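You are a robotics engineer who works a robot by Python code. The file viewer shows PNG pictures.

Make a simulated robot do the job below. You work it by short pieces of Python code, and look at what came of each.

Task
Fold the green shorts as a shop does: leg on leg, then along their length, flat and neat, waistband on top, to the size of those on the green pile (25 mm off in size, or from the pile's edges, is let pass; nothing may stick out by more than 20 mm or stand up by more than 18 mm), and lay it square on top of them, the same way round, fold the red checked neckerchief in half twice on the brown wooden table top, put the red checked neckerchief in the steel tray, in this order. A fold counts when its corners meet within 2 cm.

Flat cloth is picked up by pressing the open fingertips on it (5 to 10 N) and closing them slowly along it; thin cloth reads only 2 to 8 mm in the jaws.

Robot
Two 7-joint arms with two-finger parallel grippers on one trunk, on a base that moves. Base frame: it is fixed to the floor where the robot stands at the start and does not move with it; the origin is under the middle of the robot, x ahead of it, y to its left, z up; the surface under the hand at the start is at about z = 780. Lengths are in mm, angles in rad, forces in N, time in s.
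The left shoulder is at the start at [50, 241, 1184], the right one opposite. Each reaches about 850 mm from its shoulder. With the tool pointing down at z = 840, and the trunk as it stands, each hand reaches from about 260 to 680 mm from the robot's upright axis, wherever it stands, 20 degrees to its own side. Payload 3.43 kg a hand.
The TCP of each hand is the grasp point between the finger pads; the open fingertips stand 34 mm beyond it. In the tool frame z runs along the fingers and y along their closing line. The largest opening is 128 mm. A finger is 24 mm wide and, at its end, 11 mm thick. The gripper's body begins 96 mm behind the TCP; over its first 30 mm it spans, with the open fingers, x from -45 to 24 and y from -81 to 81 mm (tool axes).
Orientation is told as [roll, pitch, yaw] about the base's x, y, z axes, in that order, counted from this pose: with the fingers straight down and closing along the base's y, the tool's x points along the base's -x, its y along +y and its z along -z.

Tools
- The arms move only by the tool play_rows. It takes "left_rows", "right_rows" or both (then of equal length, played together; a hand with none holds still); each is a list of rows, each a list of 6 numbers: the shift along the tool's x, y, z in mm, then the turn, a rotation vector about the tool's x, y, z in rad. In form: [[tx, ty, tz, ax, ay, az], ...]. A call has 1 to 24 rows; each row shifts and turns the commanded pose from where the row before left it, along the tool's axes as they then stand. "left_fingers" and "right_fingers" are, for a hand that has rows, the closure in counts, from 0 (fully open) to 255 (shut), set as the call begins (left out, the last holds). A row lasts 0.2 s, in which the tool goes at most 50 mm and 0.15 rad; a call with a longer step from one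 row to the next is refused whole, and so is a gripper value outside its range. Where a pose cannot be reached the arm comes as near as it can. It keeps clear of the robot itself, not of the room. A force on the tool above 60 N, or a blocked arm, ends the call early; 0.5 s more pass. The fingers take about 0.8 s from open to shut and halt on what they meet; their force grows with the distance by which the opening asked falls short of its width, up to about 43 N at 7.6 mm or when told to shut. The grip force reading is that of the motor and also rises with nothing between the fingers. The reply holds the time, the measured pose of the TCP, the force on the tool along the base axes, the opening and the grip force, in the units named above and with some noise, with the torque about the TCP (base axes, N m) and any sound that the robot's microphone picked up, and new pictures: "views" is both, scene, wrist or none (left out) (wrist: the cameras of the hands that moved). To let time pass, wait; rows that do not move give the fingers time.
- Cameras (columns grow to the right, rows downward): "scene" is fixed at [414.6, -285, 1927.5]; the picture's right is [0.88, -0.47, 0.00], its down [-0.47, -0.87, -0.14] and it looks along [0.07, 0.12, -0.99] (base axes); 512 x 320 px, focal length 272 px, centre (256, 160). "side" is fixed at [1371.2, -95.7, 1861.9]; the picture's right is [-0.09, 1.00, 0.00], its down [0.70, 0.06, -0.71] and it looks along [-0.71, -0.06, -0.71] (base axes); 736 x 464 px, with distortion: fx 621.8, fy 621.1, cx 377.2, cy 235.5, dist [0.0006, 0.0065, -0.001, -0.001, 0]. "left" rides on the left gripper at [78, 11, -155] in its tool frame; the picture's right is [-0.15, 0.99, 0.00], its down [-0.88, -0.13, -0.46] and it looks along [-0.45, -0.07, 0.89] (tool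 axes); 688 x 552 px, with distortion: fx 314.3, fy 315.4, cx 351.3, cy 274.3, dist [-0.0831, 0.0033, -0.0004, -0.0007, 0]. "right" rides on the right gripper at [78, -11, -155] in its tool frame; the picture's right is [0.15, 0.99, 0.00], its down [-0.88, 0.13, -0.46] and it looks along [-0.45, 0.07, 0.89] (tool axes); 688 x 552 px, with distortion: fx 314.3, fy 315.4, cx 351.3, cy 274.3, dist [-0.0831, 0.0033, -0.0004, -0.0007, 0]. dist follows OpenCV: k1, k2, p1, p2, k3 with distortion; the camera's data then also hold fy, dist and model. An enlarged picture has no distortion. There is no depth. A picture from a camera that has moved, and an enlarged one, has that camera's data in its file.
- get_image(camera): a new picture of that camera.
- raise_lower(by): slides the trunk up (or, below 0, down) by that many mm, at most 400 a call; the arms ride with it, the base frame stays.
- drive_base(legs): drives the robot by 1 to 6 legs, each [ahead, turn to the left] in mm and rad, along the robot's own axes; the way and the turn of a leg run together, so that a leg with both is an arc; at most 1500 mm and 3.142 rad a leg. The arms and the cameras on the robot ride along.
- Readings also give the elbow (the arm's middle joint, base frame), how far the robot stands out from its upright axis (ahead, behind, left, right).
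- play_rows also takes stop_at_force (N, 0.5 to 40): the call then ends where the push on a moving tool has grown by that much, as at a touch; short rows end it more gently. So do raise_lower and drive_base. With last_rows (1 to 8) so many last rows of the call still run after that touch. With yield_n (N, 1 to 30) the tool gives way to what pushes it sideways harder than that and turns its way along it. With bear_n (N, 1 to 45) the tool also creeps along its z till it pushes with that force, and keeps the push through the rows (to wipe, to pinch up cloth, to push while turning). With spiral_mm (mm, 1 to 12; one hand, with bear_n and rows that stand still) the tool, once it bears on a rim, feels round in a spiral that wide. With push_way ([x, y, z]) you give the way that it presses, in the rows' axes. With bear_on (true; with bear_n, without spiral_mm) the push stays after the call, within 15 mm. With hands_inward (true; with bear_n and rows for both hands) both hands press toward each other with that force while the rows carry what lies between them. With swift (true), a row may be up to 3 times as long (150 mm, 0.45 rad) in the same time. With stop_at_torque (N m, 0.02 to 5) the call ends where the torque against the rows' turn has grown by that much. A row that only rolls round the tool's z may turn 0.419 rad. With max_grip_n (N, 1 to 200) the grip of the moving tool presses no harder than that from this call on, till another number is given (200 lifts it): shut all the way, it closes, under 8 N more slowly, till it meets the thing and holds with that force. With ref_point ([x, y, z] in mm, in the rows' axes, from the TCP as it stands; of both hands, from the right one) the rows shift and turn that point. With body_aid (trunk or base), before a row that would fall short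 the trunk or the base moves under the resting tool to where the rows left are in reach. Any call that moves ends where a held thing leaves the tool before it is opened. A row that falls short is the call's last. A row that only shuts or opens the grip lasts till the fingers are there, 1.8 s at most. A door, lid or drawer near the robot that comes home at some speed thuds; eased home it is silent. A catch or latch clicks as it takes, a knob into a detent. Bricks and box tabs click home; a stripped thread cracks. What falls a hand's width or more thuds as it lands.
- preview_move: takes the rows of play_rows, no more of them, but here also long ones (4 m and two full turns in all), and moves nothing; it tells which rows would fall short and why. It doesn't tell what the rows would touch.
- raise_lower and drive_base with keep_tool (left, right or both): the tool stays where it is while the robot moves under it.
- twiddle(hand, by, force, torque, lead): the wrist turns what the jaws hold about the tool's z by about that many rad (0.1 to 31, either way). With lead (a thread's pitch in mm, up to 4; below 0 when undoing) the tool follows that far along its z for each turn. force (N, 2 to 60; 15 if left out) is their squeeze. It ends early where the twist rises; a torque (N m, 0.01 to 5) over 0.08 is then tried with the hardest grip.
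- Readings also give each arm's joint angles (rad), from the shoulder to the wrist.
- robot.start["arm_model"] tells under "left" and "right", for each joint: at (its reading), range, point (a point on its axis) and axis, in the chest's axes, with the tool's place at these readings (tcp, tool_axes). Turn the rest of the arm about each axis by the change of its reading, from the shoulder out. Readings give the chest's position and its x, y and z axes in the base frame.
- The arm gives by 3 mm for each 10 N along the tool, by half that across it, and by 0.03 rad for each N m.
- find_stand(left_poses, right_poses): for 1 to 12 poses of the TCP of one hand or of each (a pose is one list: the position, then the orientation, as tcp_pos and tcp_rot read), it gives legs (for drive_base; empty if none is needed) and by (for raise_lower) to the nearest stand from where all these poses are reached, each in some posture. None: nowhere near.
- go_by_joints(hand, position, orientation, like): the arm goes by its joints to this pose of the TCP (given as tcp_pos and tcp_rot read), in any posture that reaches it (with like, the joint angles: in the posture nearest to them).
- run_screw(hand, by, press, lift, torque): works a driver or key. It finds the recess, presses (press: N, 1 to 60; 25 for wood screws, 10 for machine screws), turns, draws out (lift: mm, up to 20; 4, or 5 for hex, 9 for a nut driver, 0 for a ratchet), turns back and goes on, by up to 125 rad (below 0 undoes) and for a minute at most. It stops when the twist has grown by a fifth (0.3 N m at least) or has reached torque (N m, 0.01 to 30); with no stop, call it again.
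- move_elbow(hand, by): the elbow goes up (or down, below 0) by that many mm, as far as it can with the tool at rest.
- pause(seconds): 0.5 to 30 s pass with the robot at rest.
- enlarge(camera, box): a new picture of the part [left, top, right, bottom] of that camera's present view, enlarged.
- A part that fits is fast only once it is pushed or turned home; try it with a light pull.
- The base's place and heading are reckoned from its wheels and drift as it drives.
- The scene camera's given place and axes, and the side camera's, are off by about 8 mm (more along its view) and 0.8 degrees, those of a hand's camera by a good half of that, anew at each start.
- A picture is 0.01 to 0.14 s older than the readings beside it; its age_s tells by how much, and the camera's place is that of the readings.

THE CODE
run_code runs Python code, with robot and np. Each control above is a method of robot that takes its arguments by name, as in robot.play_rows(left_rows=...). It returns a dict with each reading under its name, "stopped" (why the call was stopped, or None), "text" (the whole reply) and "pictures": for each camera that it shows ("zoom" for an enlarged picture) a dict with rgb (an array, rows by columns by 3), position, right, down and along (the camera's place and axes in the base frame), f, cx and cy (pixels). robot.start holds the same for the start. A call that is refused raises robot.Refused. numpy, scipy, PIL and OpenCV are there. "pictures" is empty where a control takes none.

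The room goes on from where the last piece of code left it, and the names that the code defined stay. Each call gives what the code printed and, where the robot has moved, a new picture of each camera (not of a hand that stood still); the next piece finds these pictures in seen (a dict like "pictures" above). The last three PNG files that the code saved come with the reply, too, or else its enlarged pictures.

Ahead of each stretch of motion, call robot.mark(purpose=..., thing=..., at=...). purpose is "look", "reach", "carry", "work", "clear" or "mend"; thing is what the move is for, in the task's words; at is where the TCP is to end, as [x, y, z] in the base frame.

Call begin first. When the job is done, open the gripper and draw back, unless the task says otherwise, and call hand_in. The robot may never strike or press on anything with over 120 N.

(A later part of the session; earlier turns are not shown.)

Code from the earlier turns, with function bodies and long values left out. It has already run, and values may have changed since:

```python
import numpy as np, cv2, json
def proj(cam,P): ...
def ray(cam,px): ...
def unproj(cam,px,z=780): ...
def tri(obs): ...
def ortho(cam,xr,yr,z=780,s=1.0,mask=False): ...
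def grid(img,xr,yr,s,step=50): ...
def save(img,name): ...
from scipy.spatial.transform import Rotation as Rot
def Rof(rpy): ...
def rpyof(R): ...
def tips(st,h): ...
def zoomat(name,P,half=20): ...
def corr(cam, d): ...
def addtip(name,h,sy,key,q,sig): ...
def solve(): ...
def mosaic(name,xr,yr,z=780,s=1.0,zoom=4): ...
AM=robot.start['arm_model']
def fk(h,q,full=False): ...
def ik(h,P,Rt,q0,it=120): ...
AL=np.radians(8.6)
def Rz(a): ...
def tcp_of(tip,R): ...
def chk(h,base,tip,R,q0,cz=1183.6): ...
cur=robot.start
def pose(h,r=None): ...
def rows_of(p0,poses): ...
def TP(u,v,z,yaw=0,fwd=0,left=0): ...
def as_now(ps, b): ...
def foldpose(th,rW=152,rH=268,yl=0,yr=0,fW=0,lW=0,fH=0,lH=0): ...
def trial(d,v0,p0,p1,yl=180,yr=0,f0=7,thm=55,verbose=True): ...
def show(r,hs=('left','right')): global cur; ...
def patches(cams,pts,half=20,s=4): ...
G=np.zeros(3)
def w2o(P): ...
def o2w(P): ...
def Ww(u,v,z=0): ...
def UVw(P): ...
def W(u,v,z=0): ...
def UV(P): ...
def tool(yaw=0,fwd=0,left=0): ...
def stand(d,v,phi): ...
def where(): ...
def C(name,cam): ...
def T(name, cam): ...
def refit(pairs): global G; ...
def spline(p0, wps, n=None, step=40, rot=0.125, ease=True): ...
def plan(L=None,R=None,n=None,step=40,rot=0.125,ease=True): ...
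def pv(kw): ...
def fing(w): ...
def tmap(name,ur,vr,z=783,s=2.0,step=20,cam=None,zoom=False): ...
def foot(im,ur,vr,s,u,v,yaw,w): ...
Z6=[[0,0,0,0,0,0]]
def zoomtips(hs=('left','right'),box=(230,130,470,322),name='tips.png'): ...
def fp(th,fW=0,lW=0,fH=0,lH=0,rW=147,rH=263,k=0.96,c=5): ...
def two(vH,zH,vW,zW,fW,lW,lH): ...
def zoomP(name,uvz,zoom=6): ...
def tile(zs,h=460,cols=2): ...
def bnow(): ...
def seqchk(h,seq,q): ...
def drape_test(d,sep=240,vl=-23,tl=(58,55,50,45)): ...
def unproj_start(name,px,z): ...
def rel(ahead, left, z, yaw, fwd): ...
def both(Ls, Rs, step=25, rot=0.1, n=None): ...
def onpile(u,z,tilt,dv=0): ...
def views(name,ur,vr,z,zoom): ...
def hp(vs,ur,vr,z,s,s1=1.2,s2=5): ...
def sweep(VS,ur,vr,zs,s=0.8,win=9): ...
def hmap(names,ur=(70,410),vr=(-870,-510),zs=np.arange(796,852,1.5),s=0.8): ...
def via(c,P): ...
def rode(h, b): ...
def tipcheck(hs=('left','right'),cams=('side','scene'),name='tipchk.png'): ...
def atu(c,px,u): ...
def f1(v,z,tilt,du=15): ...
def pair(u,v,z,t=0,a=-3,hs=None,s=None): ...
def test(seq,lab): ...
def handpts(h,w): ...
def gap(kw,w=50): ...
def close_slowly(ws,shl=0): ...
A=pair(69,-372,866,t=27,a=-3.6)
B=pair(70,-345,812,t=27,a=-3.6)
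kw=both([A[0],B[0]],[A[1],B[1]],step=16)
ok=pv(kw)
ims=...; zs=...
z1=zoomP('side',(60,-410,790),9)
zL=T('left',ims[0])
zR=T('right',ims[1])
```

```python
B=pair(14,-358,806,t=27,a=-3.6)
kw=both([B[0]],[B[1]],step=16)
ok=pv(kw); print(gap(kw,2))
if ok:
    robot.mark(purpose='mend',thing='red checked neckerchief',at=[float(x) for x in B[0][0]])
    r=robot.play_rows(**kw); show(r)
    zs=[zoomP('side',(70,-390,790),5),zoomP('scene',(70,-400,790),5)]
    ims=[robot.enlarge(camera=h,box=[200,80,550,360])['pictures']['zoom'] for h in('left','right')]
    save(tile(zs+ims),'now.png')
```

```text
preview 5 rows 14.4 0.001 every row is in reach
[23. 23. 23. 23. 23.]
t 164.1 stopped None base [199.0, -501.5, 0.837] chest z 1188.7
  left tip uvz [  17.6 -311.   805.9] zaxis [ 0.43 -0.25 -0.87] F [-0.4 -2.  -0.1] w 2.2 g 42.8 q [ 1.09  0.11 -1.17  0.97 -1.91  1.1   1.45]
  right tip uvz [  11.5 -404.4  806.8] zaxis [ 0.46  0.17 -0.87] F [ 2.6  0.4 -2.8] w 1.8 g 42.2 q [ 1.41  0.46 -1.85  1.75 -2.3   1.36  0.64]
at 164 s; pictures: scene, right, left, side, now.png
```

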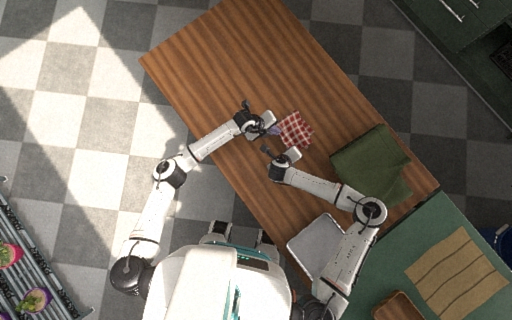

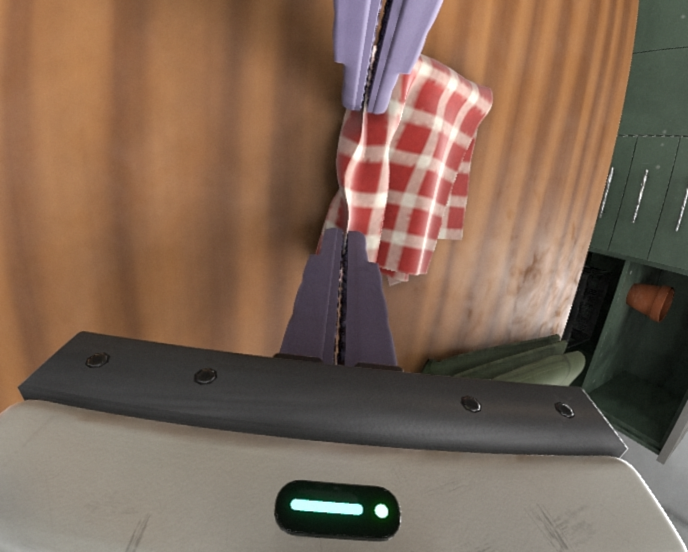

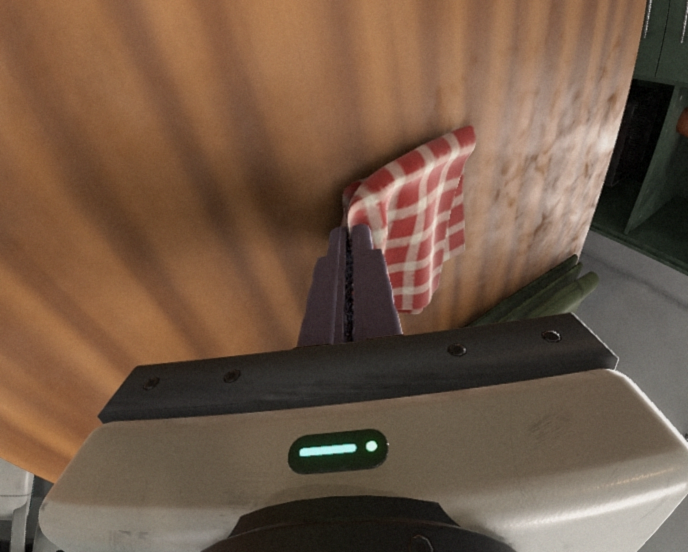

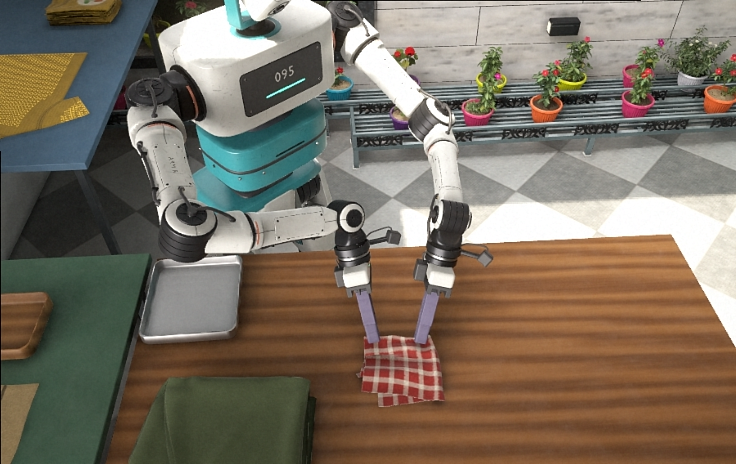

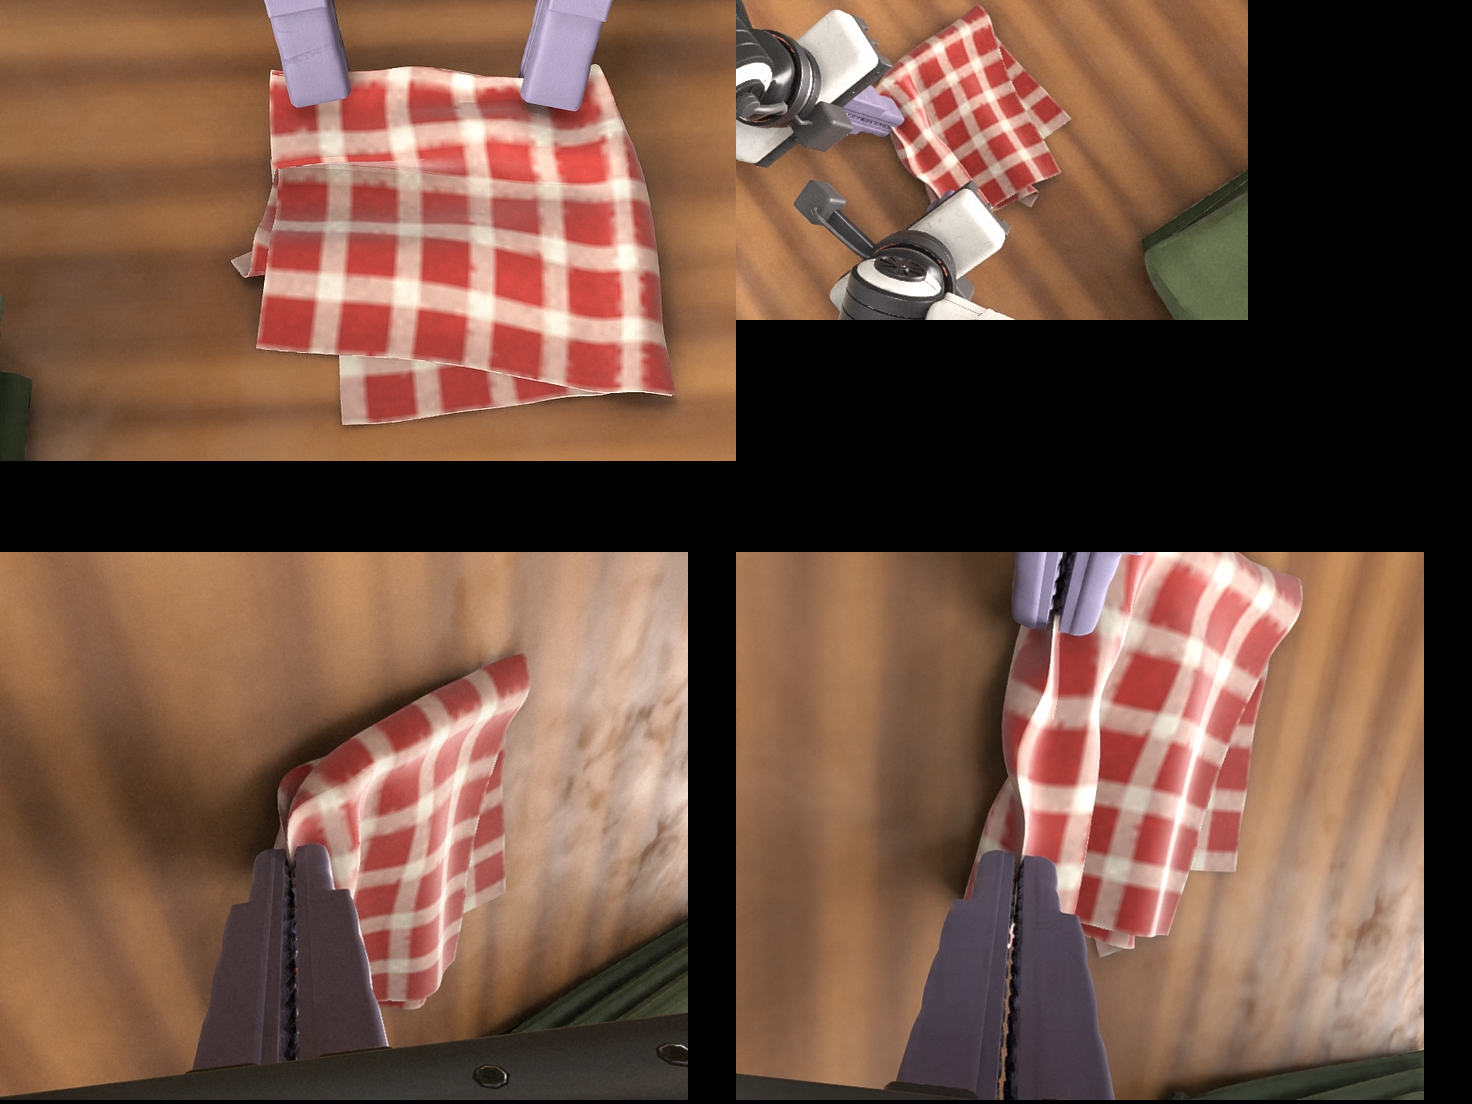

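```python
zL=T('left',ims[0]); zR=T('right',ims[1])
print('FR',tri([(zs[0],(257,348)),(zs[1],(1060-736,172)),(zR,(1170-736,935-552))]).round(1),unproj(zs[0],(257,348),780).round(1),unproj(zs[1],(1060-736,172),780).round(1),unproj(zR,(1170-736,935-552),780).round(1))
print('FL',tri([(zs[0],(342,425)),(zs[1],(1070-736,119)),(zR,(1236-736,871-552))]).round(1))
print('NR',tri([(zs[0],(231,259)),(zs[1],(1032-736,207)),(zR,(1100-736,957-552))]).round(1))
print('far edge pt',unproj(zs[0],(342,355),781).round(1),'R edge pt',unproj(zs[0],(266,280),784).round(1),'heel',unproj(zs[0],(247,277),781).round(1))
for h in('left','right'): print(cur[h+" joints allow a turn about the tool's z of"], AM[h]['range'])
```

```text
FR [ 111.4 -436.5  779.6] [ 111.7 -436.8  780. ] [ 111.  -436.4  780. ] [ 111.2 -436.1  780. ]
FL [ 147.2 -405.4  780.2]
NR [  71.8 -445.1  780.3]
far edge pt [ 117.5 -403.8  781. ] R edge pt [  83.8 -431.9  784. ] heel [  80.1 -439.4  781. ]
[4.363, -1.571] [[-1.15192, 2.96706], [-0.40143, 2.56563], [-2.56563, 2.56563], [0.03491, 2.51327], [-2.86234, 2.86234], [-2.00713, 2.00713], [-3.00197, 3.00197]]
[2.793, -4.014] [[-1.15192, 2.96706], [-0.40143, 2.56563], [-2.56563, 2.56563], [0.03491, 2.51327], [-2.86234, 2.86234], [-2.00713, 2.00713], [-3.00197, 3.00197]]
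at 164 s; pictures: none, as the robot has not moved
```

```python
def DP(u,v,z,yaw,d=None,t=0):
    # fingertip pose; the fingers lean by t degrees toward the table direction d
    R=tool(yaw)
    if t:
        dd=Rz(AL+G[2])@np.r_[d,0]/np.linalg.norm(d); R=Rot.from_rotvec(np.radians(t)*np.cross([0,0,-1],dd)).as_matrix()@R
    return tcp_of(W(u,v,z),R),R
def back(h,mm): P,R=pose(h); return P-mm*R[:,2],R
FR=np.array([111.3,-436.5]); dg=np.array([-0.57,0.82]); c=FR+29*dg
kw0=plan(L=[back('left',34)],R=[back('right',34)],n=3)
Lw=[back('left',34),DP(-10,-270,885,-70,(1,0),12),DP(-30,-250,900,-45,(1,0),3)]
Rw=[back('right',34),DP(35,-425,872,-45,(1,0),14),DP(75,-420,860,10,(1,0),3),DP(c[0],c[1],826,35,dg,6)]
kw=plan(L=Lw,R=Rw,step=30,rot=0.125)
ok=pv(kw); print(gap(kw,38))
print(Rz(-AL)@Rw[-1][1])
```

```text
preview 24 rows 20.3 0.119 every row is in reach
[32. 36. 37. 36. 34. 32. 30. 29. 28. 28. 35. 43. 50. 51. 50. 52. 54. 57. 62. 69. 77. 84. 92. 99.]
[[-0.83 -0.55 -0.06]
 [-0.56  0.83  0.09]
 [-0.    0.1  -0.99]]
at 164 s; pictures: scene, side
```

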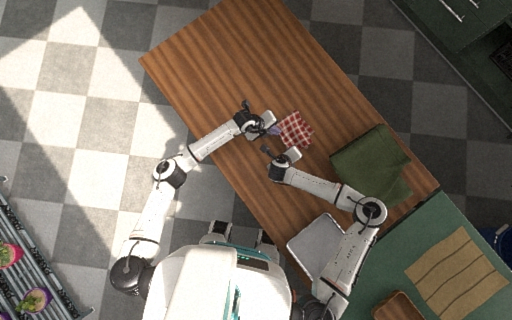

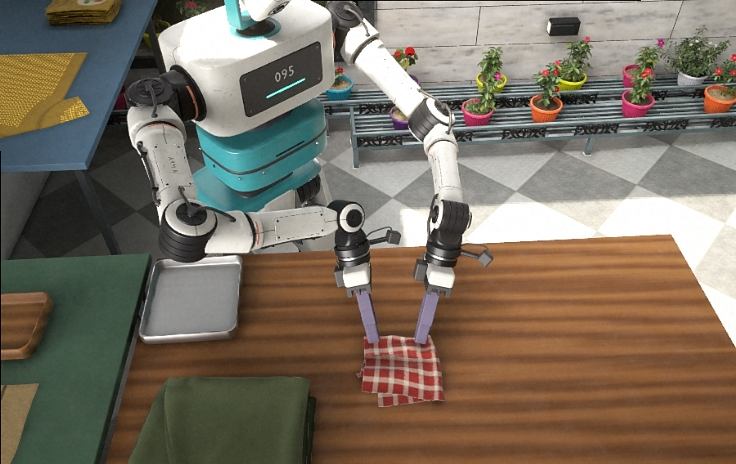

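```python
robot.mark(purpose='mend',thing='red checked neckerchief',at=[float(x) for x in Rw[-1][0]])
r=robot.play_rows(left_rows=Z6,right_rows=Z6,left_fingers=fing(14),right_fingers=fing(14)); show(r)
r=robot.play_rows(**kw,left_fingers=fing(38),right_fingers=fing(38)); show(r)
zs=[zoomP('side',(80,-400,790),5),zoomP('scene',(70,-400,790),5)]
zR=T('right',robot.enlarge(camera='right',box=[200,80,550,360])['pictures']['zoom'])
save(tile(zs+[zR]),'now.png')
```

```text
t 164.8 stopped None base [199.0, -501.5, 0.837] chest z 1188.7
  left tip uvz [  17.9 -311.1  806.1] zaxis [ 0.43 -0.25 -0.87] F [-0.4 -1.9  0. ] w 14.4 g 0.0 q [ 1.09  0.11 -1.17  0.97 -1.91  1.1   1.45]
  right tip uvz [  11.5 -404.4  806.7] zaxis [ 0.46  0.17 -0.87] F [ 2.7  0.4 -2.8] w 14.0 g 0.0 q [ 1.41  0.46 -1.85  1.75 -2.3   1.36  0.64]
t 170.0 stopped None base [199.0, -501.5, 0.837] chest z 1189.2
  left tip uvz [ -29.2 -250.5  900.2] zaxis [ 0.06 -0.   -1.  ] F [-1.5 -0.4  0.7] w 38.2 g 0.1 q [ 1.4  -0.07 -1.19  0.68 -1.99  1.62  2.34]
  right tip uvz [  94.  -412.8  825.5] zaxis [-0.06  0.09 -0.99] F [ 0.8 -1.1  1.4] w 37.8 g 0.1 q [ 1.46  0.47 -1.7   1.04 -1.48  1.3  -2.49]
at 170 s; pictures: scene, right, left, side, now.png
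```

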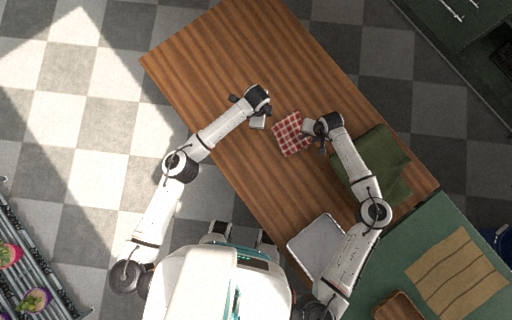

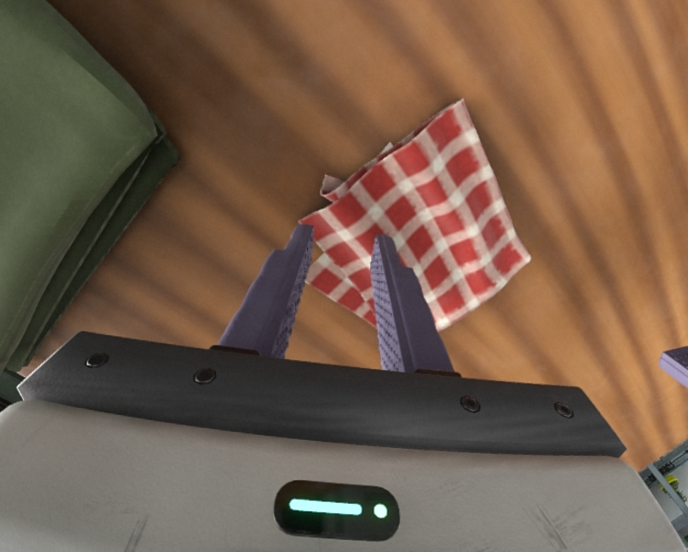

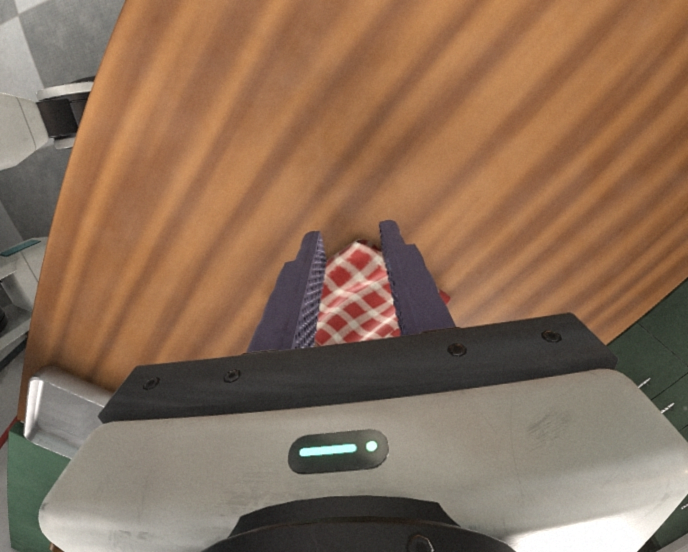

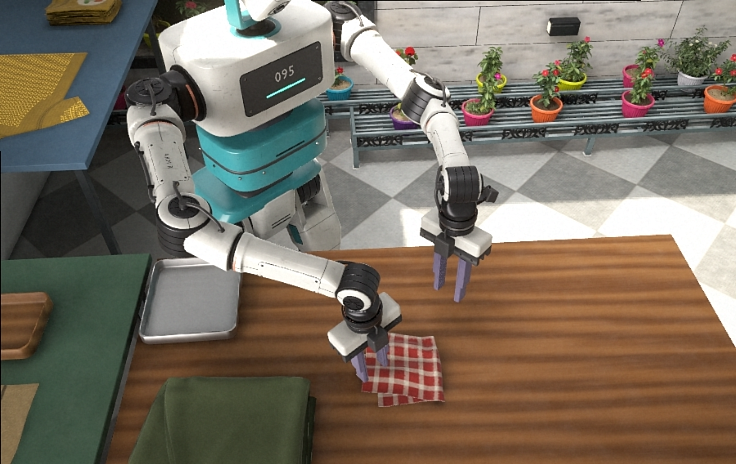

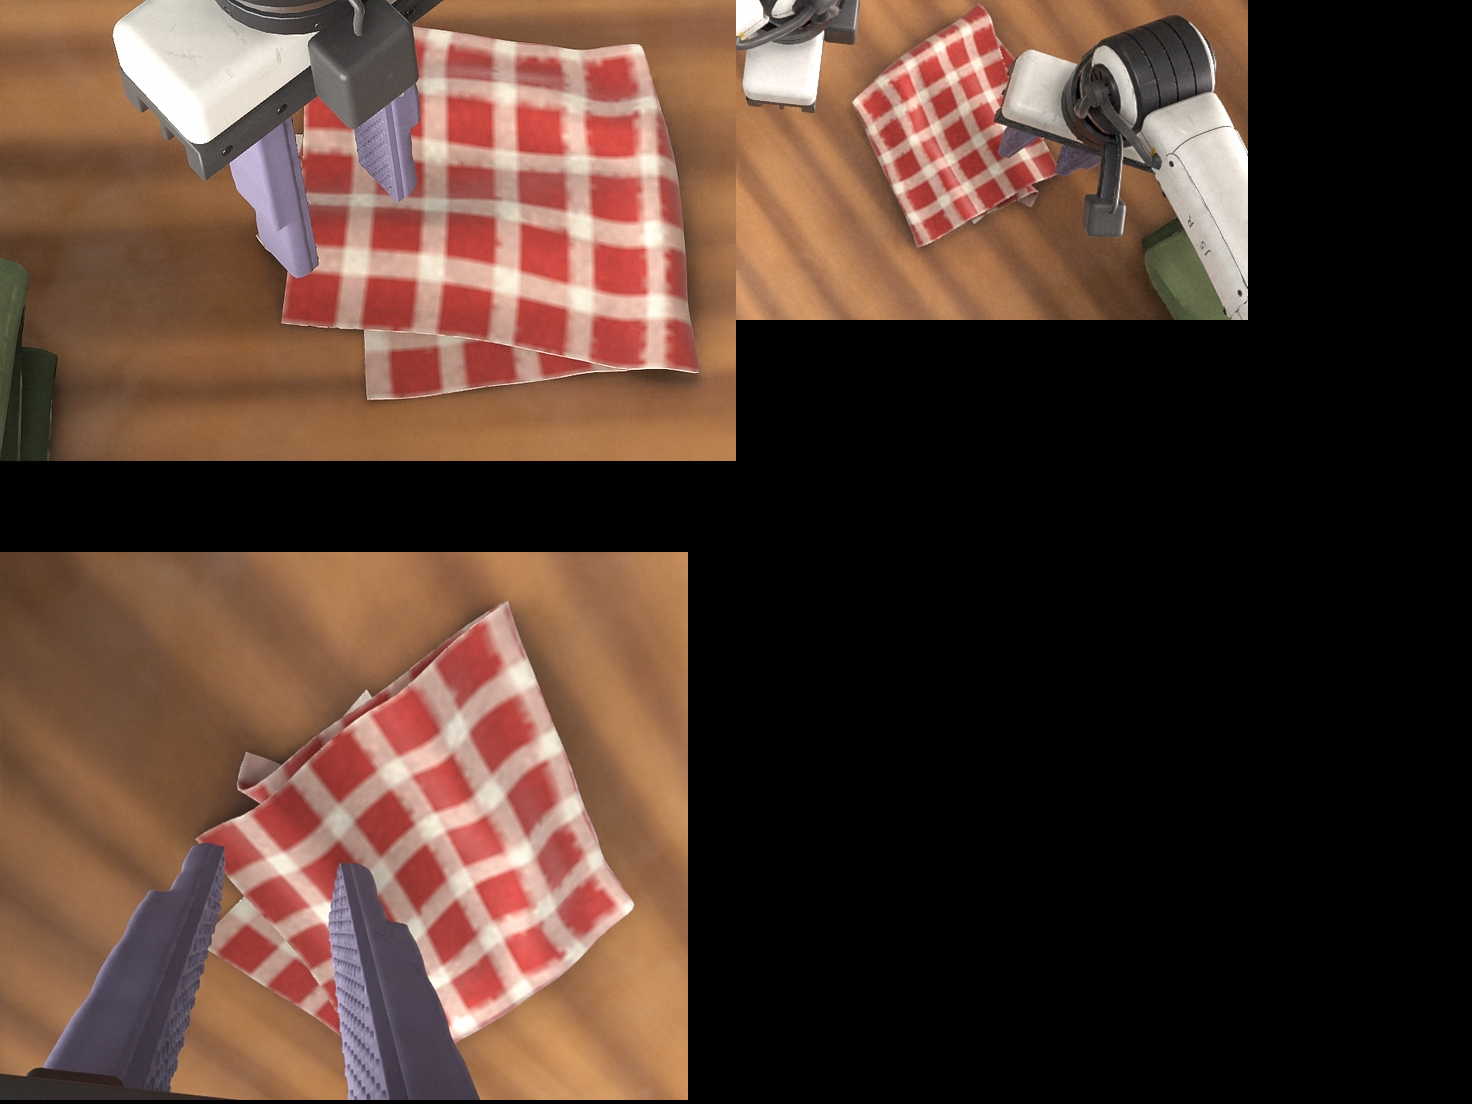

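```python
print(unproj(zR,(196,838-552),780).round(1))
def OF(s,z,t):
    p=FR+s*dg+19*np.cos(np.radians(t))*dg
    return DP(p[0],p[1],z+19*np.sin(np.radians(t)),35,dg,t)
robot.mark(purpose='mend',thing='red checked neckerchief',at=[float(x) for x in OF(-24,780,1)[0]])
kw=plan(R=[OF(14,783,11)],step=12); pv(kw)
r=robot.play_rows(**kw); show(r,['right'])
r=robot.play_rows(right_rows=Z6*4,bear_n=6); show(r,['right'])
z0=UV(pose('right')[0]+34*pose('right')[1][:,2])[2]-19*np.sin(np.radians(11)); print(z0)
rows=rows_of(OF(14,z0,11),[OF(s,z0,11) for s in (10,4,-2,-8,-14)]+[OF(-19,z0-.5,8),OF(-23,z0-1,4),OF(-24,z0-1.3,1)])
r=robot.play_rows(right_rows=rows,bear_n=6); show(r,['right'])
zs=[zoomP('side',(100,-430,790),6),zoomP('scene',(70,-400,790),5)]
zR=T('right',robot.enlarge(camera='right',box=[230,110,510,334])['pictures']['zoom'])
save(tile([zs[0],zR]),'now.png')
```

```text
[ 112.7 -436.2  780. ]
preview 4 rows 11.1 0.024 every row is in reach
t 171.2 stopped None base [199.0, -501.5, 0.837] chest z 1189.2
  right tip uvz [  93.2 -409.7  786.8] zaxis [-0.11  0.16 -0.98] F [ 1.3 -1.   0.8] w 37.8 g 0.2 q [ 1.36  0.47 -1.66  0.97 -1.45  1.21 -2.58]
t 172.2 stopped None base [199.0, -501.5, 0.837] chest z 1189.2
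  right tip uvz [  92.9 -409.1  786.3] zaxis [-0.11  0.16 -0.98] F [ 1.6 -2.   4.5] w 37.8 g 0.1 q [ 1.36  0.47 -1.67  0.97 -1.45  1.21 -2.58]
782.6993942664208
t 174.2 stopped None base [199.0, -501.5, 0.837] chest z 1189.1
  right tip uvz [ 113.2 -437.4  782.3] zaxis [-0.01  0.03 -1.  ] F [0.6 1.7 6.2] w 38.0 g 0.6 q [ 1.4   0.45 -1.73  0.96 -1.54  1.26 -2.52]
at 174 s; pictures: scene, right, side, now.png
```

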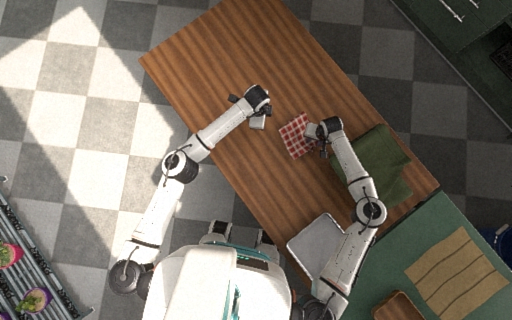

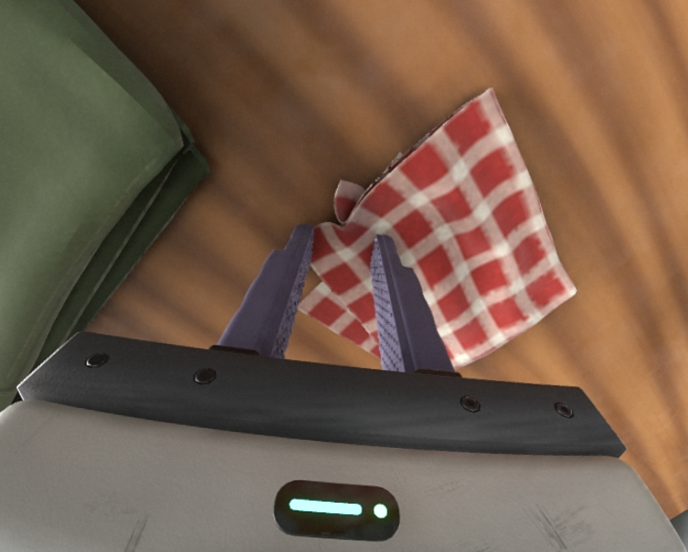

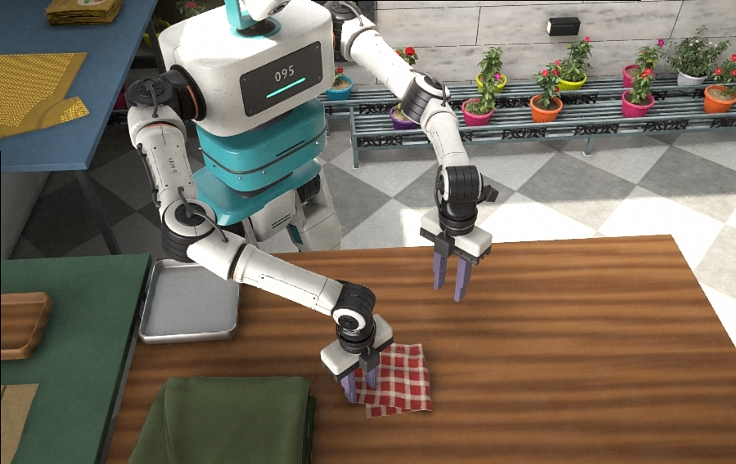

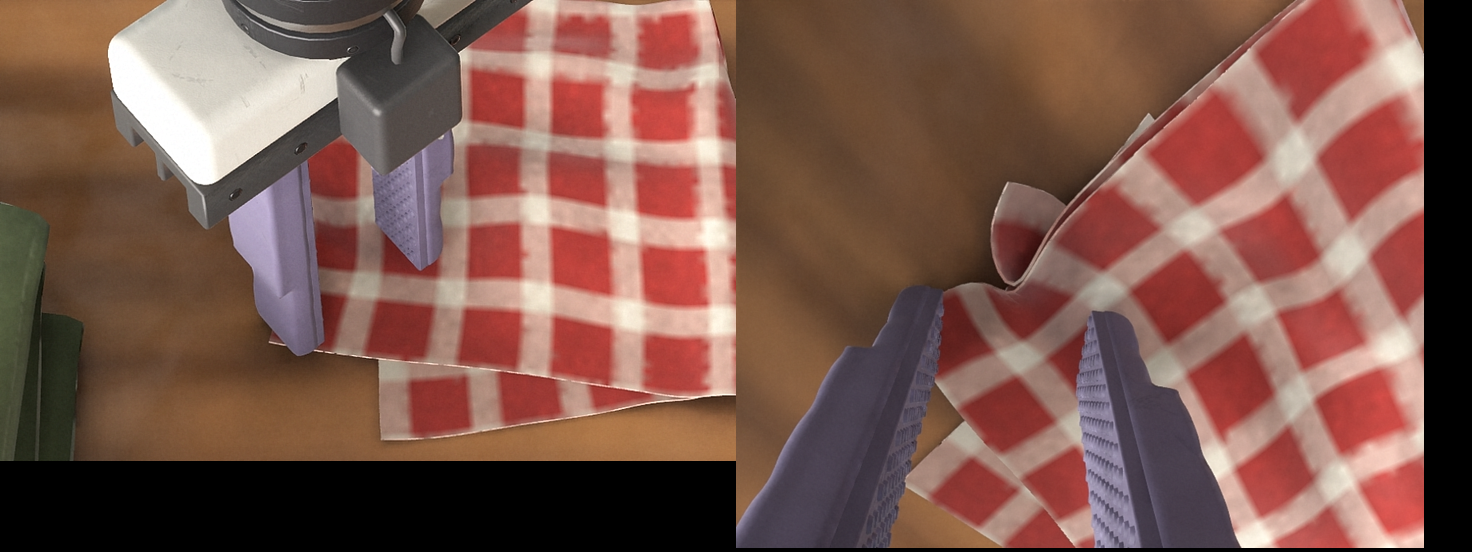

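```python
tip=unproj(zs[0],(269,343),781); print('FR',tip.round(1),'far edge',unproj(zs[0],(380,360),781).round(1),'FL',unproj(zs[0],(381,440),780).round(1))
print('heel',unproj(zR,(1010-736,288),783).round(1),'Ledge',unproj(zR,(965-736,425),781).round(1))
P,R=pose('right'); c0=UV(P+34*R[:,2]); print('tip along diag from centre',(tip[:2]-c0[:2])@dg,'across',(tip[:2]-c0[:2])@np.array([0.82,0.57]))
```

```text
FR [ 132.  -464.6  781. ] far edge [ 140.3 -429.   781. ] FL [ 168.  -430.1  780. ]
heel [ 102.8 -447.6  783. ] Ledge [ 142.3 -428.9  781. ]
tip along diag from centre -32.989128672942044 across -0.1215217926258224
at 174 s; pictures: none, as the robot has not moved
```

```python
FR=tip[:2].copy(); c=FR+18.5*dg
kw=plan(R=[DP(c0[0],c0[1],793,35,dg,2),DP(c[0],c[1],793,35,dg,3),DP(c[0],c[1],781.8,35,dg,3)],n=6); pv(kw)
robot.mark(purpose='mend',thing='red checked neckerchief',at=[float(x) for x in DP(c[0],c[1],781,35,dg,3)[0]])
rows=kw['right_rows']
r=robot.play_rows(right_rows=rows[:2])
r=robot.play_rows(right_rows=rows[2:],right_fingers=fing(29)); show(r,['right'])
r=robot.play_rows(right_rows=Z6*5,bear_n=9); show(r,['right'])
za=T('right',robot.enlarge(camera='right',box=[260,150,460,310])['pictures']['zoom'])
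for w in(21,13):
    r=robot.play_rows(right_rows=Z6,right_fingers=fing(w),bear_n=9)
show(r,['right'])
zb=T('right',robot.enlarge(camera='right',box=[260,150,460,310])['pictures']['zoom'])
save(tile([za,zb,zoomP('side',(120,-450,790),8)]),'now.png')
```

```text
preview 6 rows 7.9 0.008 every row is in reach
t 176.1 stopped None base [199.0, -501.5, 0.837] chest z 1189.3
  right tip uvz [ 122.6 -451.1  781.5] zaxis [-0.03  0.03 -1.  ] F [ 2.1 -1.2  5. ] w 28.8 g 0.0 q [ 1.39  0.49 -1.72  0.97 -1.53  1.26 -2.56]
t 177.2 stopped None base [199.0, -501.5, 0.837] chest z 1189.2
  right tip uvz [ 122.5 -451.   781.4] zaxis [-0.02  0.04 -1.  ] F [ 2.1 -1.6  9. ] w 28.8 g 0.2 q [ 1.39  0.49 -1.72  0.97 -1.53  1.26 -2.56]
t 178.8 stopped None base [199.0, -501.5, 0.839] chest z 1189.1
  right tip uvz [ 121.7 -449.1  781.5] zaxis [-0.03  0.04 -1.  ] F [0.1 0.9 7.8] w 11.2 g 1.2 q [ 1.39  0.48 -1.72  0.96 -1.53  1.26 -2.57]
at 179 s; pictures: scene, right, side, now.png
```

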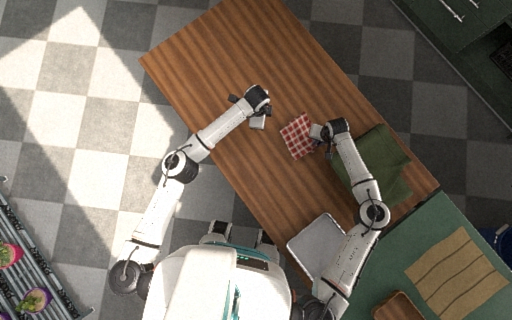

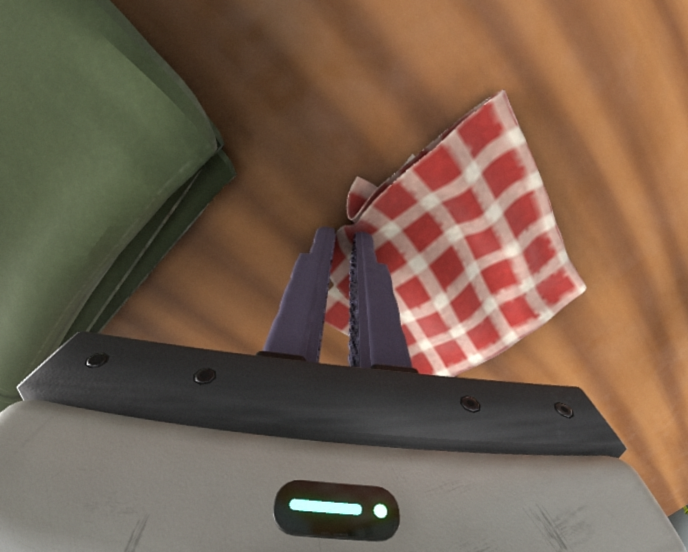

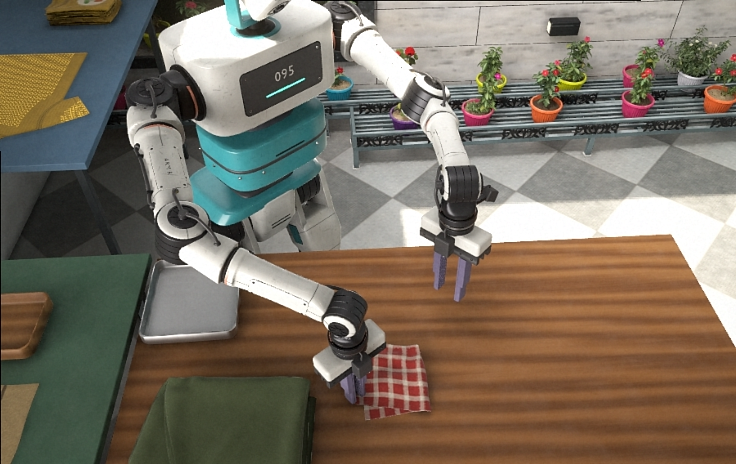

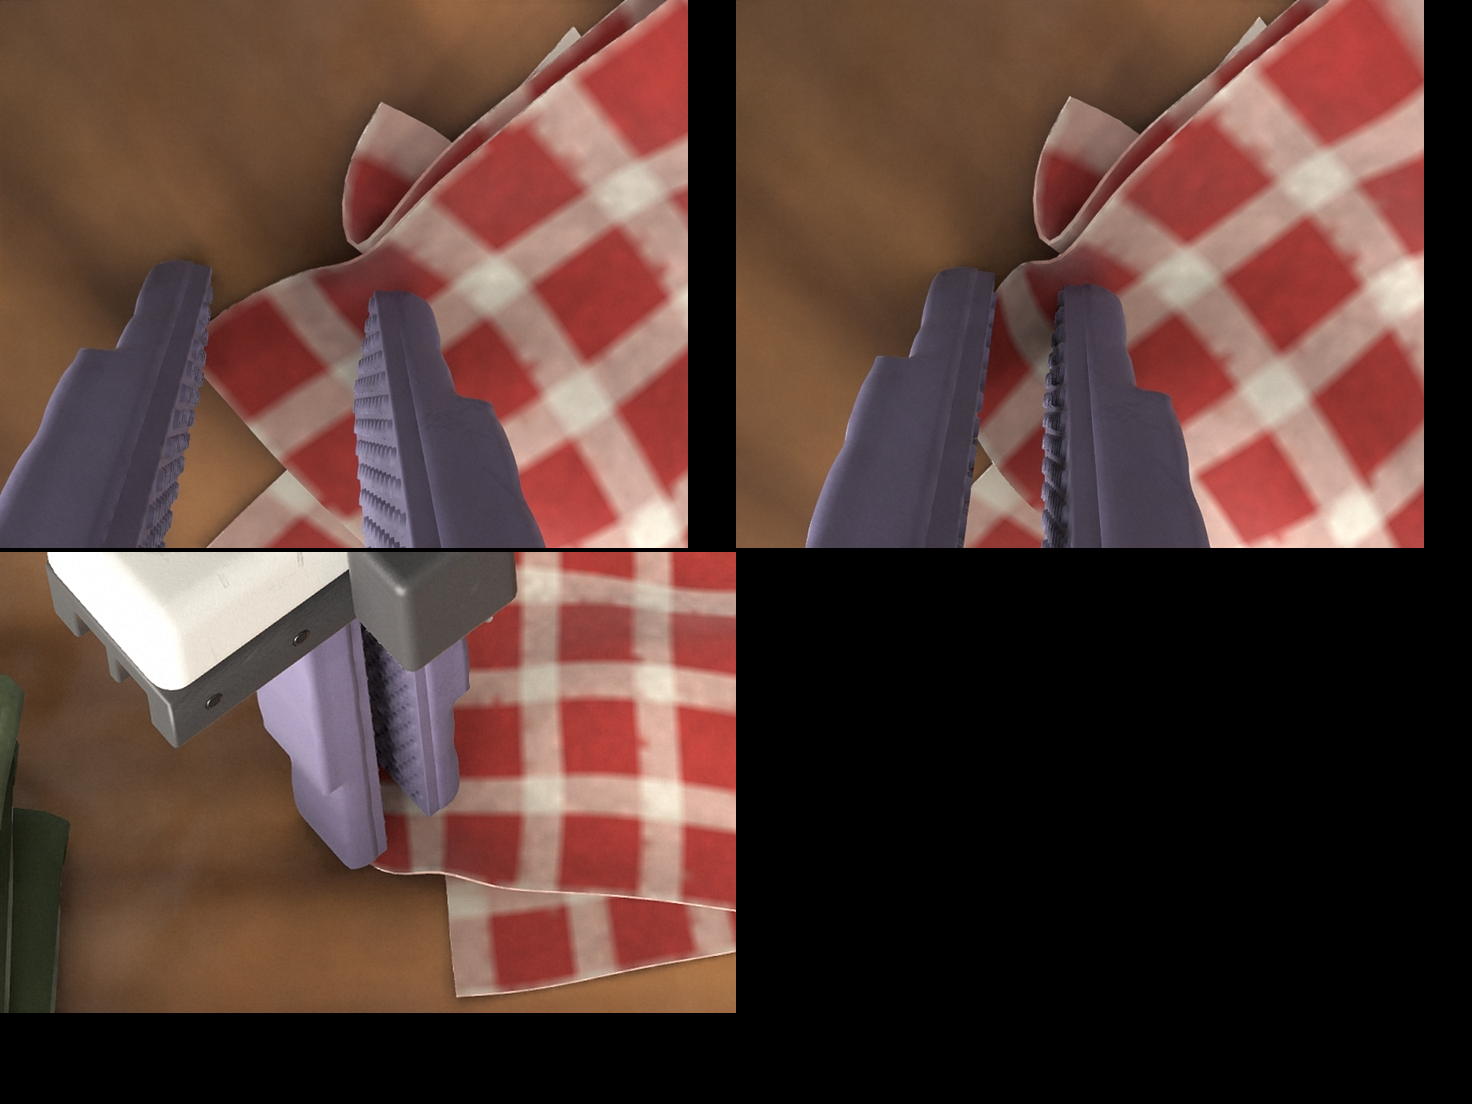

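```python
r=robot.play_rows(right_rows=Z6*4,right_fingers=255,bear_n=7); show(r,['right'])
kw=plan(R=[DP(c[0],c[1],788,35,dg,3),DP(c[0]+6,c[1]+4,815,35,dg,3)],n=5)
r=robot.play_rows(**kw); show(r,['right'])
zb=T('right',robot.enlarge(camera='right',box=[230,110,510,334])['pictures']['zoom'])
save(tile([zb,zoomP('side',(120,-440,800),7)]),'now.png')
```

```text
t 184.6 stopped None base [199.0, -501.5, 0.837] chest z 1189.2
  right tip uvz [ 122.1 -449.4  781.8] zaxis [-0.02  0.04 -1.  ] F [0.  0.7 7.2] w 0.8 g 0.6 q [ 1.39  0.49 -1.72  0.97 -1.53  1.26 -2.56]
t 186.1 stopped None base [199.0, -501.5, 0.837] chest z 1189.2
  right tip uvz [ 127.5 -447.3  811. ] zaxis [-0.03  0.04 -1.  ] F [ 1.1 -1.2 -2.1] w 0.6 g 0.1 q [ 1.44  0.5  -1.71  0.98 -1.52  1.31 -2.57]
at 186 s; pictures: scene, right, side, now.png
```

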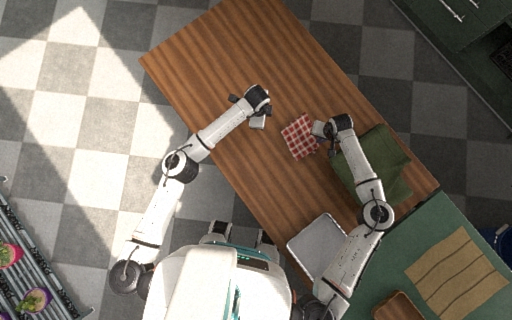

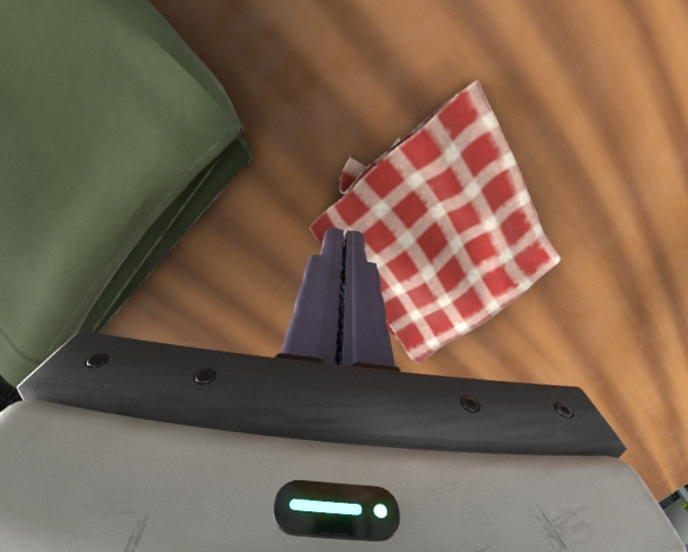

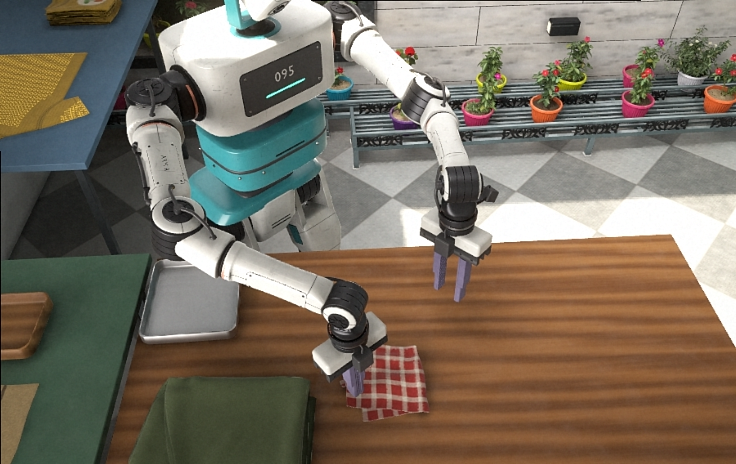

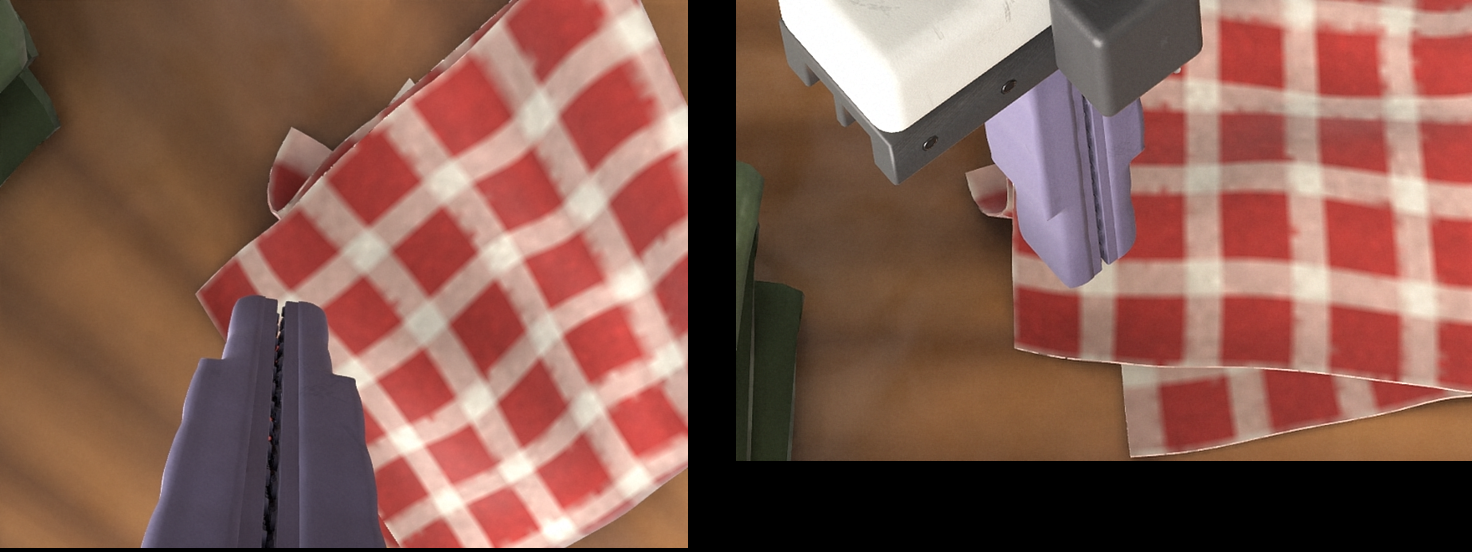

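```python
zS=zoomP('side',(145,-405,781),7)
save(cv2.resize(zS['rgb'],None,fx=1.6,fy=1.6,interpolation=cv2.INTER_CUBIC),'z1.png')
im=tmap('side',(60,220),(-490,-300),781,5,20,zoom=6); save(im,'map.png')
```

```text
at 186 s; pictures: z1.png, map.png
```

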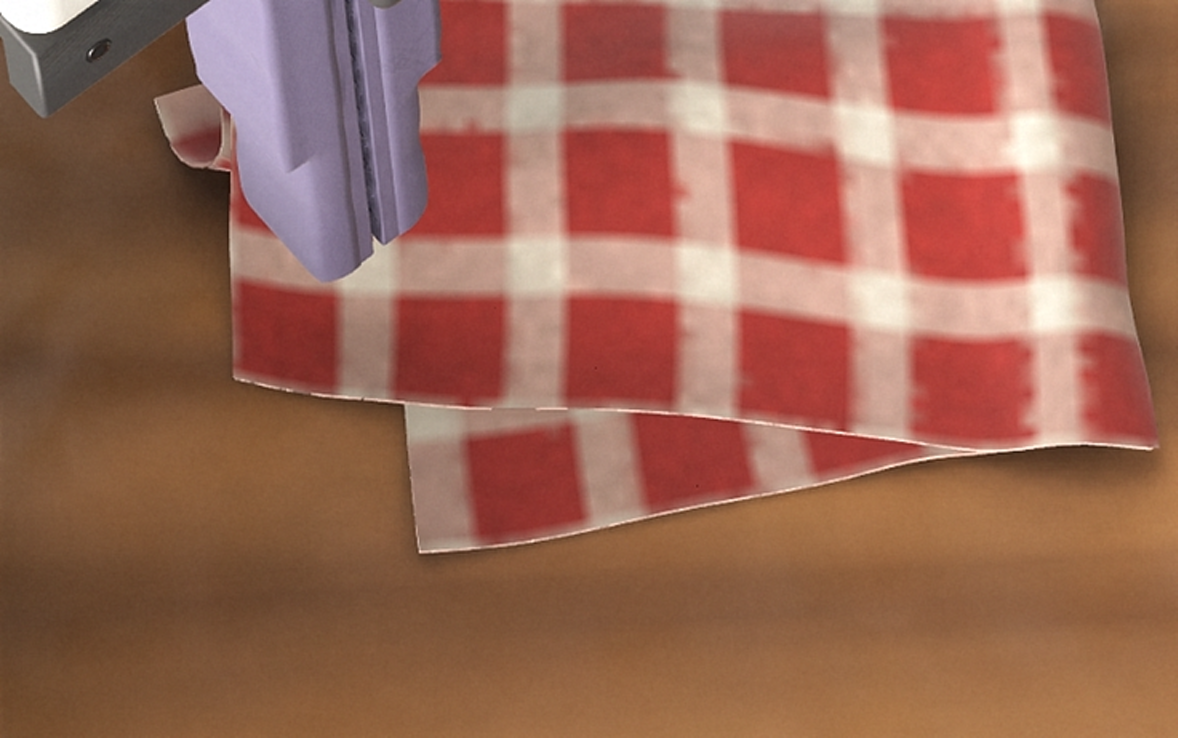

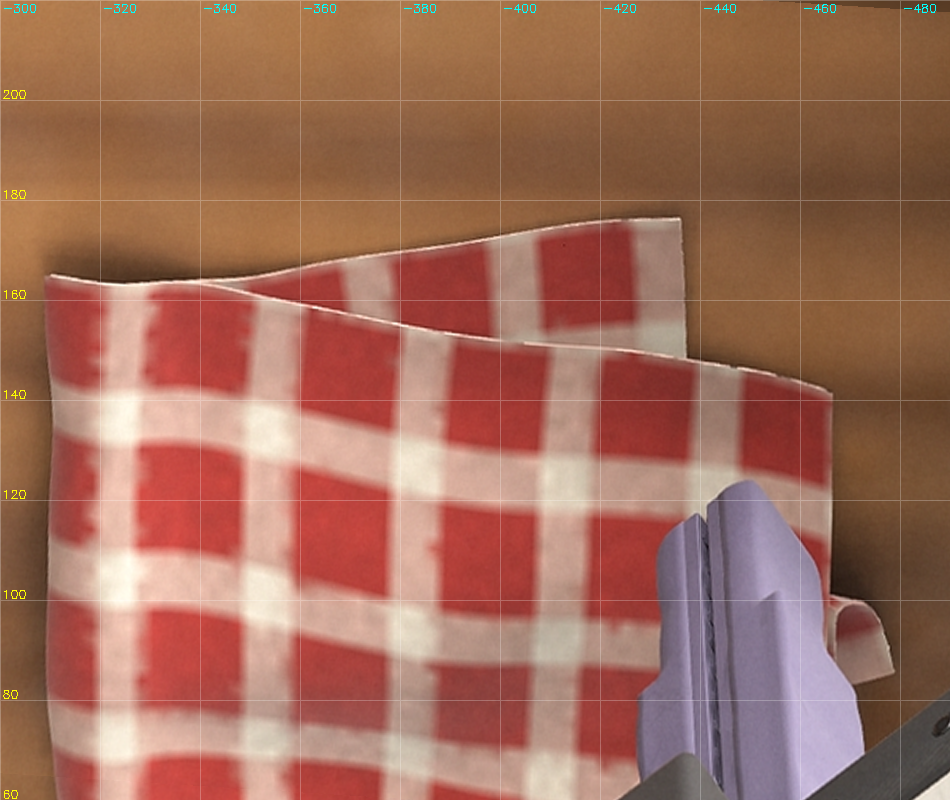

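```python
cF=(165.3,-406.3)
kw=plan(R=[DP(155,-415,808,8,(1,0),5),DP(cF[0],cF[1],795,-6,(1,-.1),5),DP(cF[0],cF[1],782.5,-6,(1,-.1),5)],step=14); ok=pv(kw)
if ok:
    robot.mark(purpose='mend',thing='red checked neckerchief',at=[float(x) for x in DP(cF[0],cF[1],781,-6,(1,-.1),5)[0]])
    r=robot.play_rows(**kw,right_fingers=fing(42)); show(r,['right'])
    r=robot.play_rows(right_rows=Z6*5,bear_n=9); show(r,['right'])
    za=T('right',robot.enlarge(camera='right',box=[250,150,450,310])['pictures']['zoom'])
    save(tile([za,zoomP('side',(165,-406,785),8)]),'now.png')
```

```text
preview 9 rows 8.8 0.11 every row is in reach
t 188.3 stopped None base [199.0, -501.5, 0.837] chest z 1189.2
  right tip uvz [ 165.7 -406.9  782.5] zaxis [ 0.09 -0.01 -1.  ] F [ 1.4 -0.2  1.2] w 42.6 g 0.0 q [ 1.37  0.18 -1.72  0.45 -1.57  1.28 -2.02]
t 189.4 stopped None base [199.0, -501.5, 0.837] chest z 1189.2
  right tip uvz [ 165.9 -406.5  782.2] zaxis [ 0.09 -0.01 -1.  ] F [-0.3 -2.7  9. ] w 42.4 g 0.0 q [ 1.37  0.17 -1.72  0.43 -1.56  1.28 -2.04]
at 189 s; pictures: scene, right, side, now.png
```

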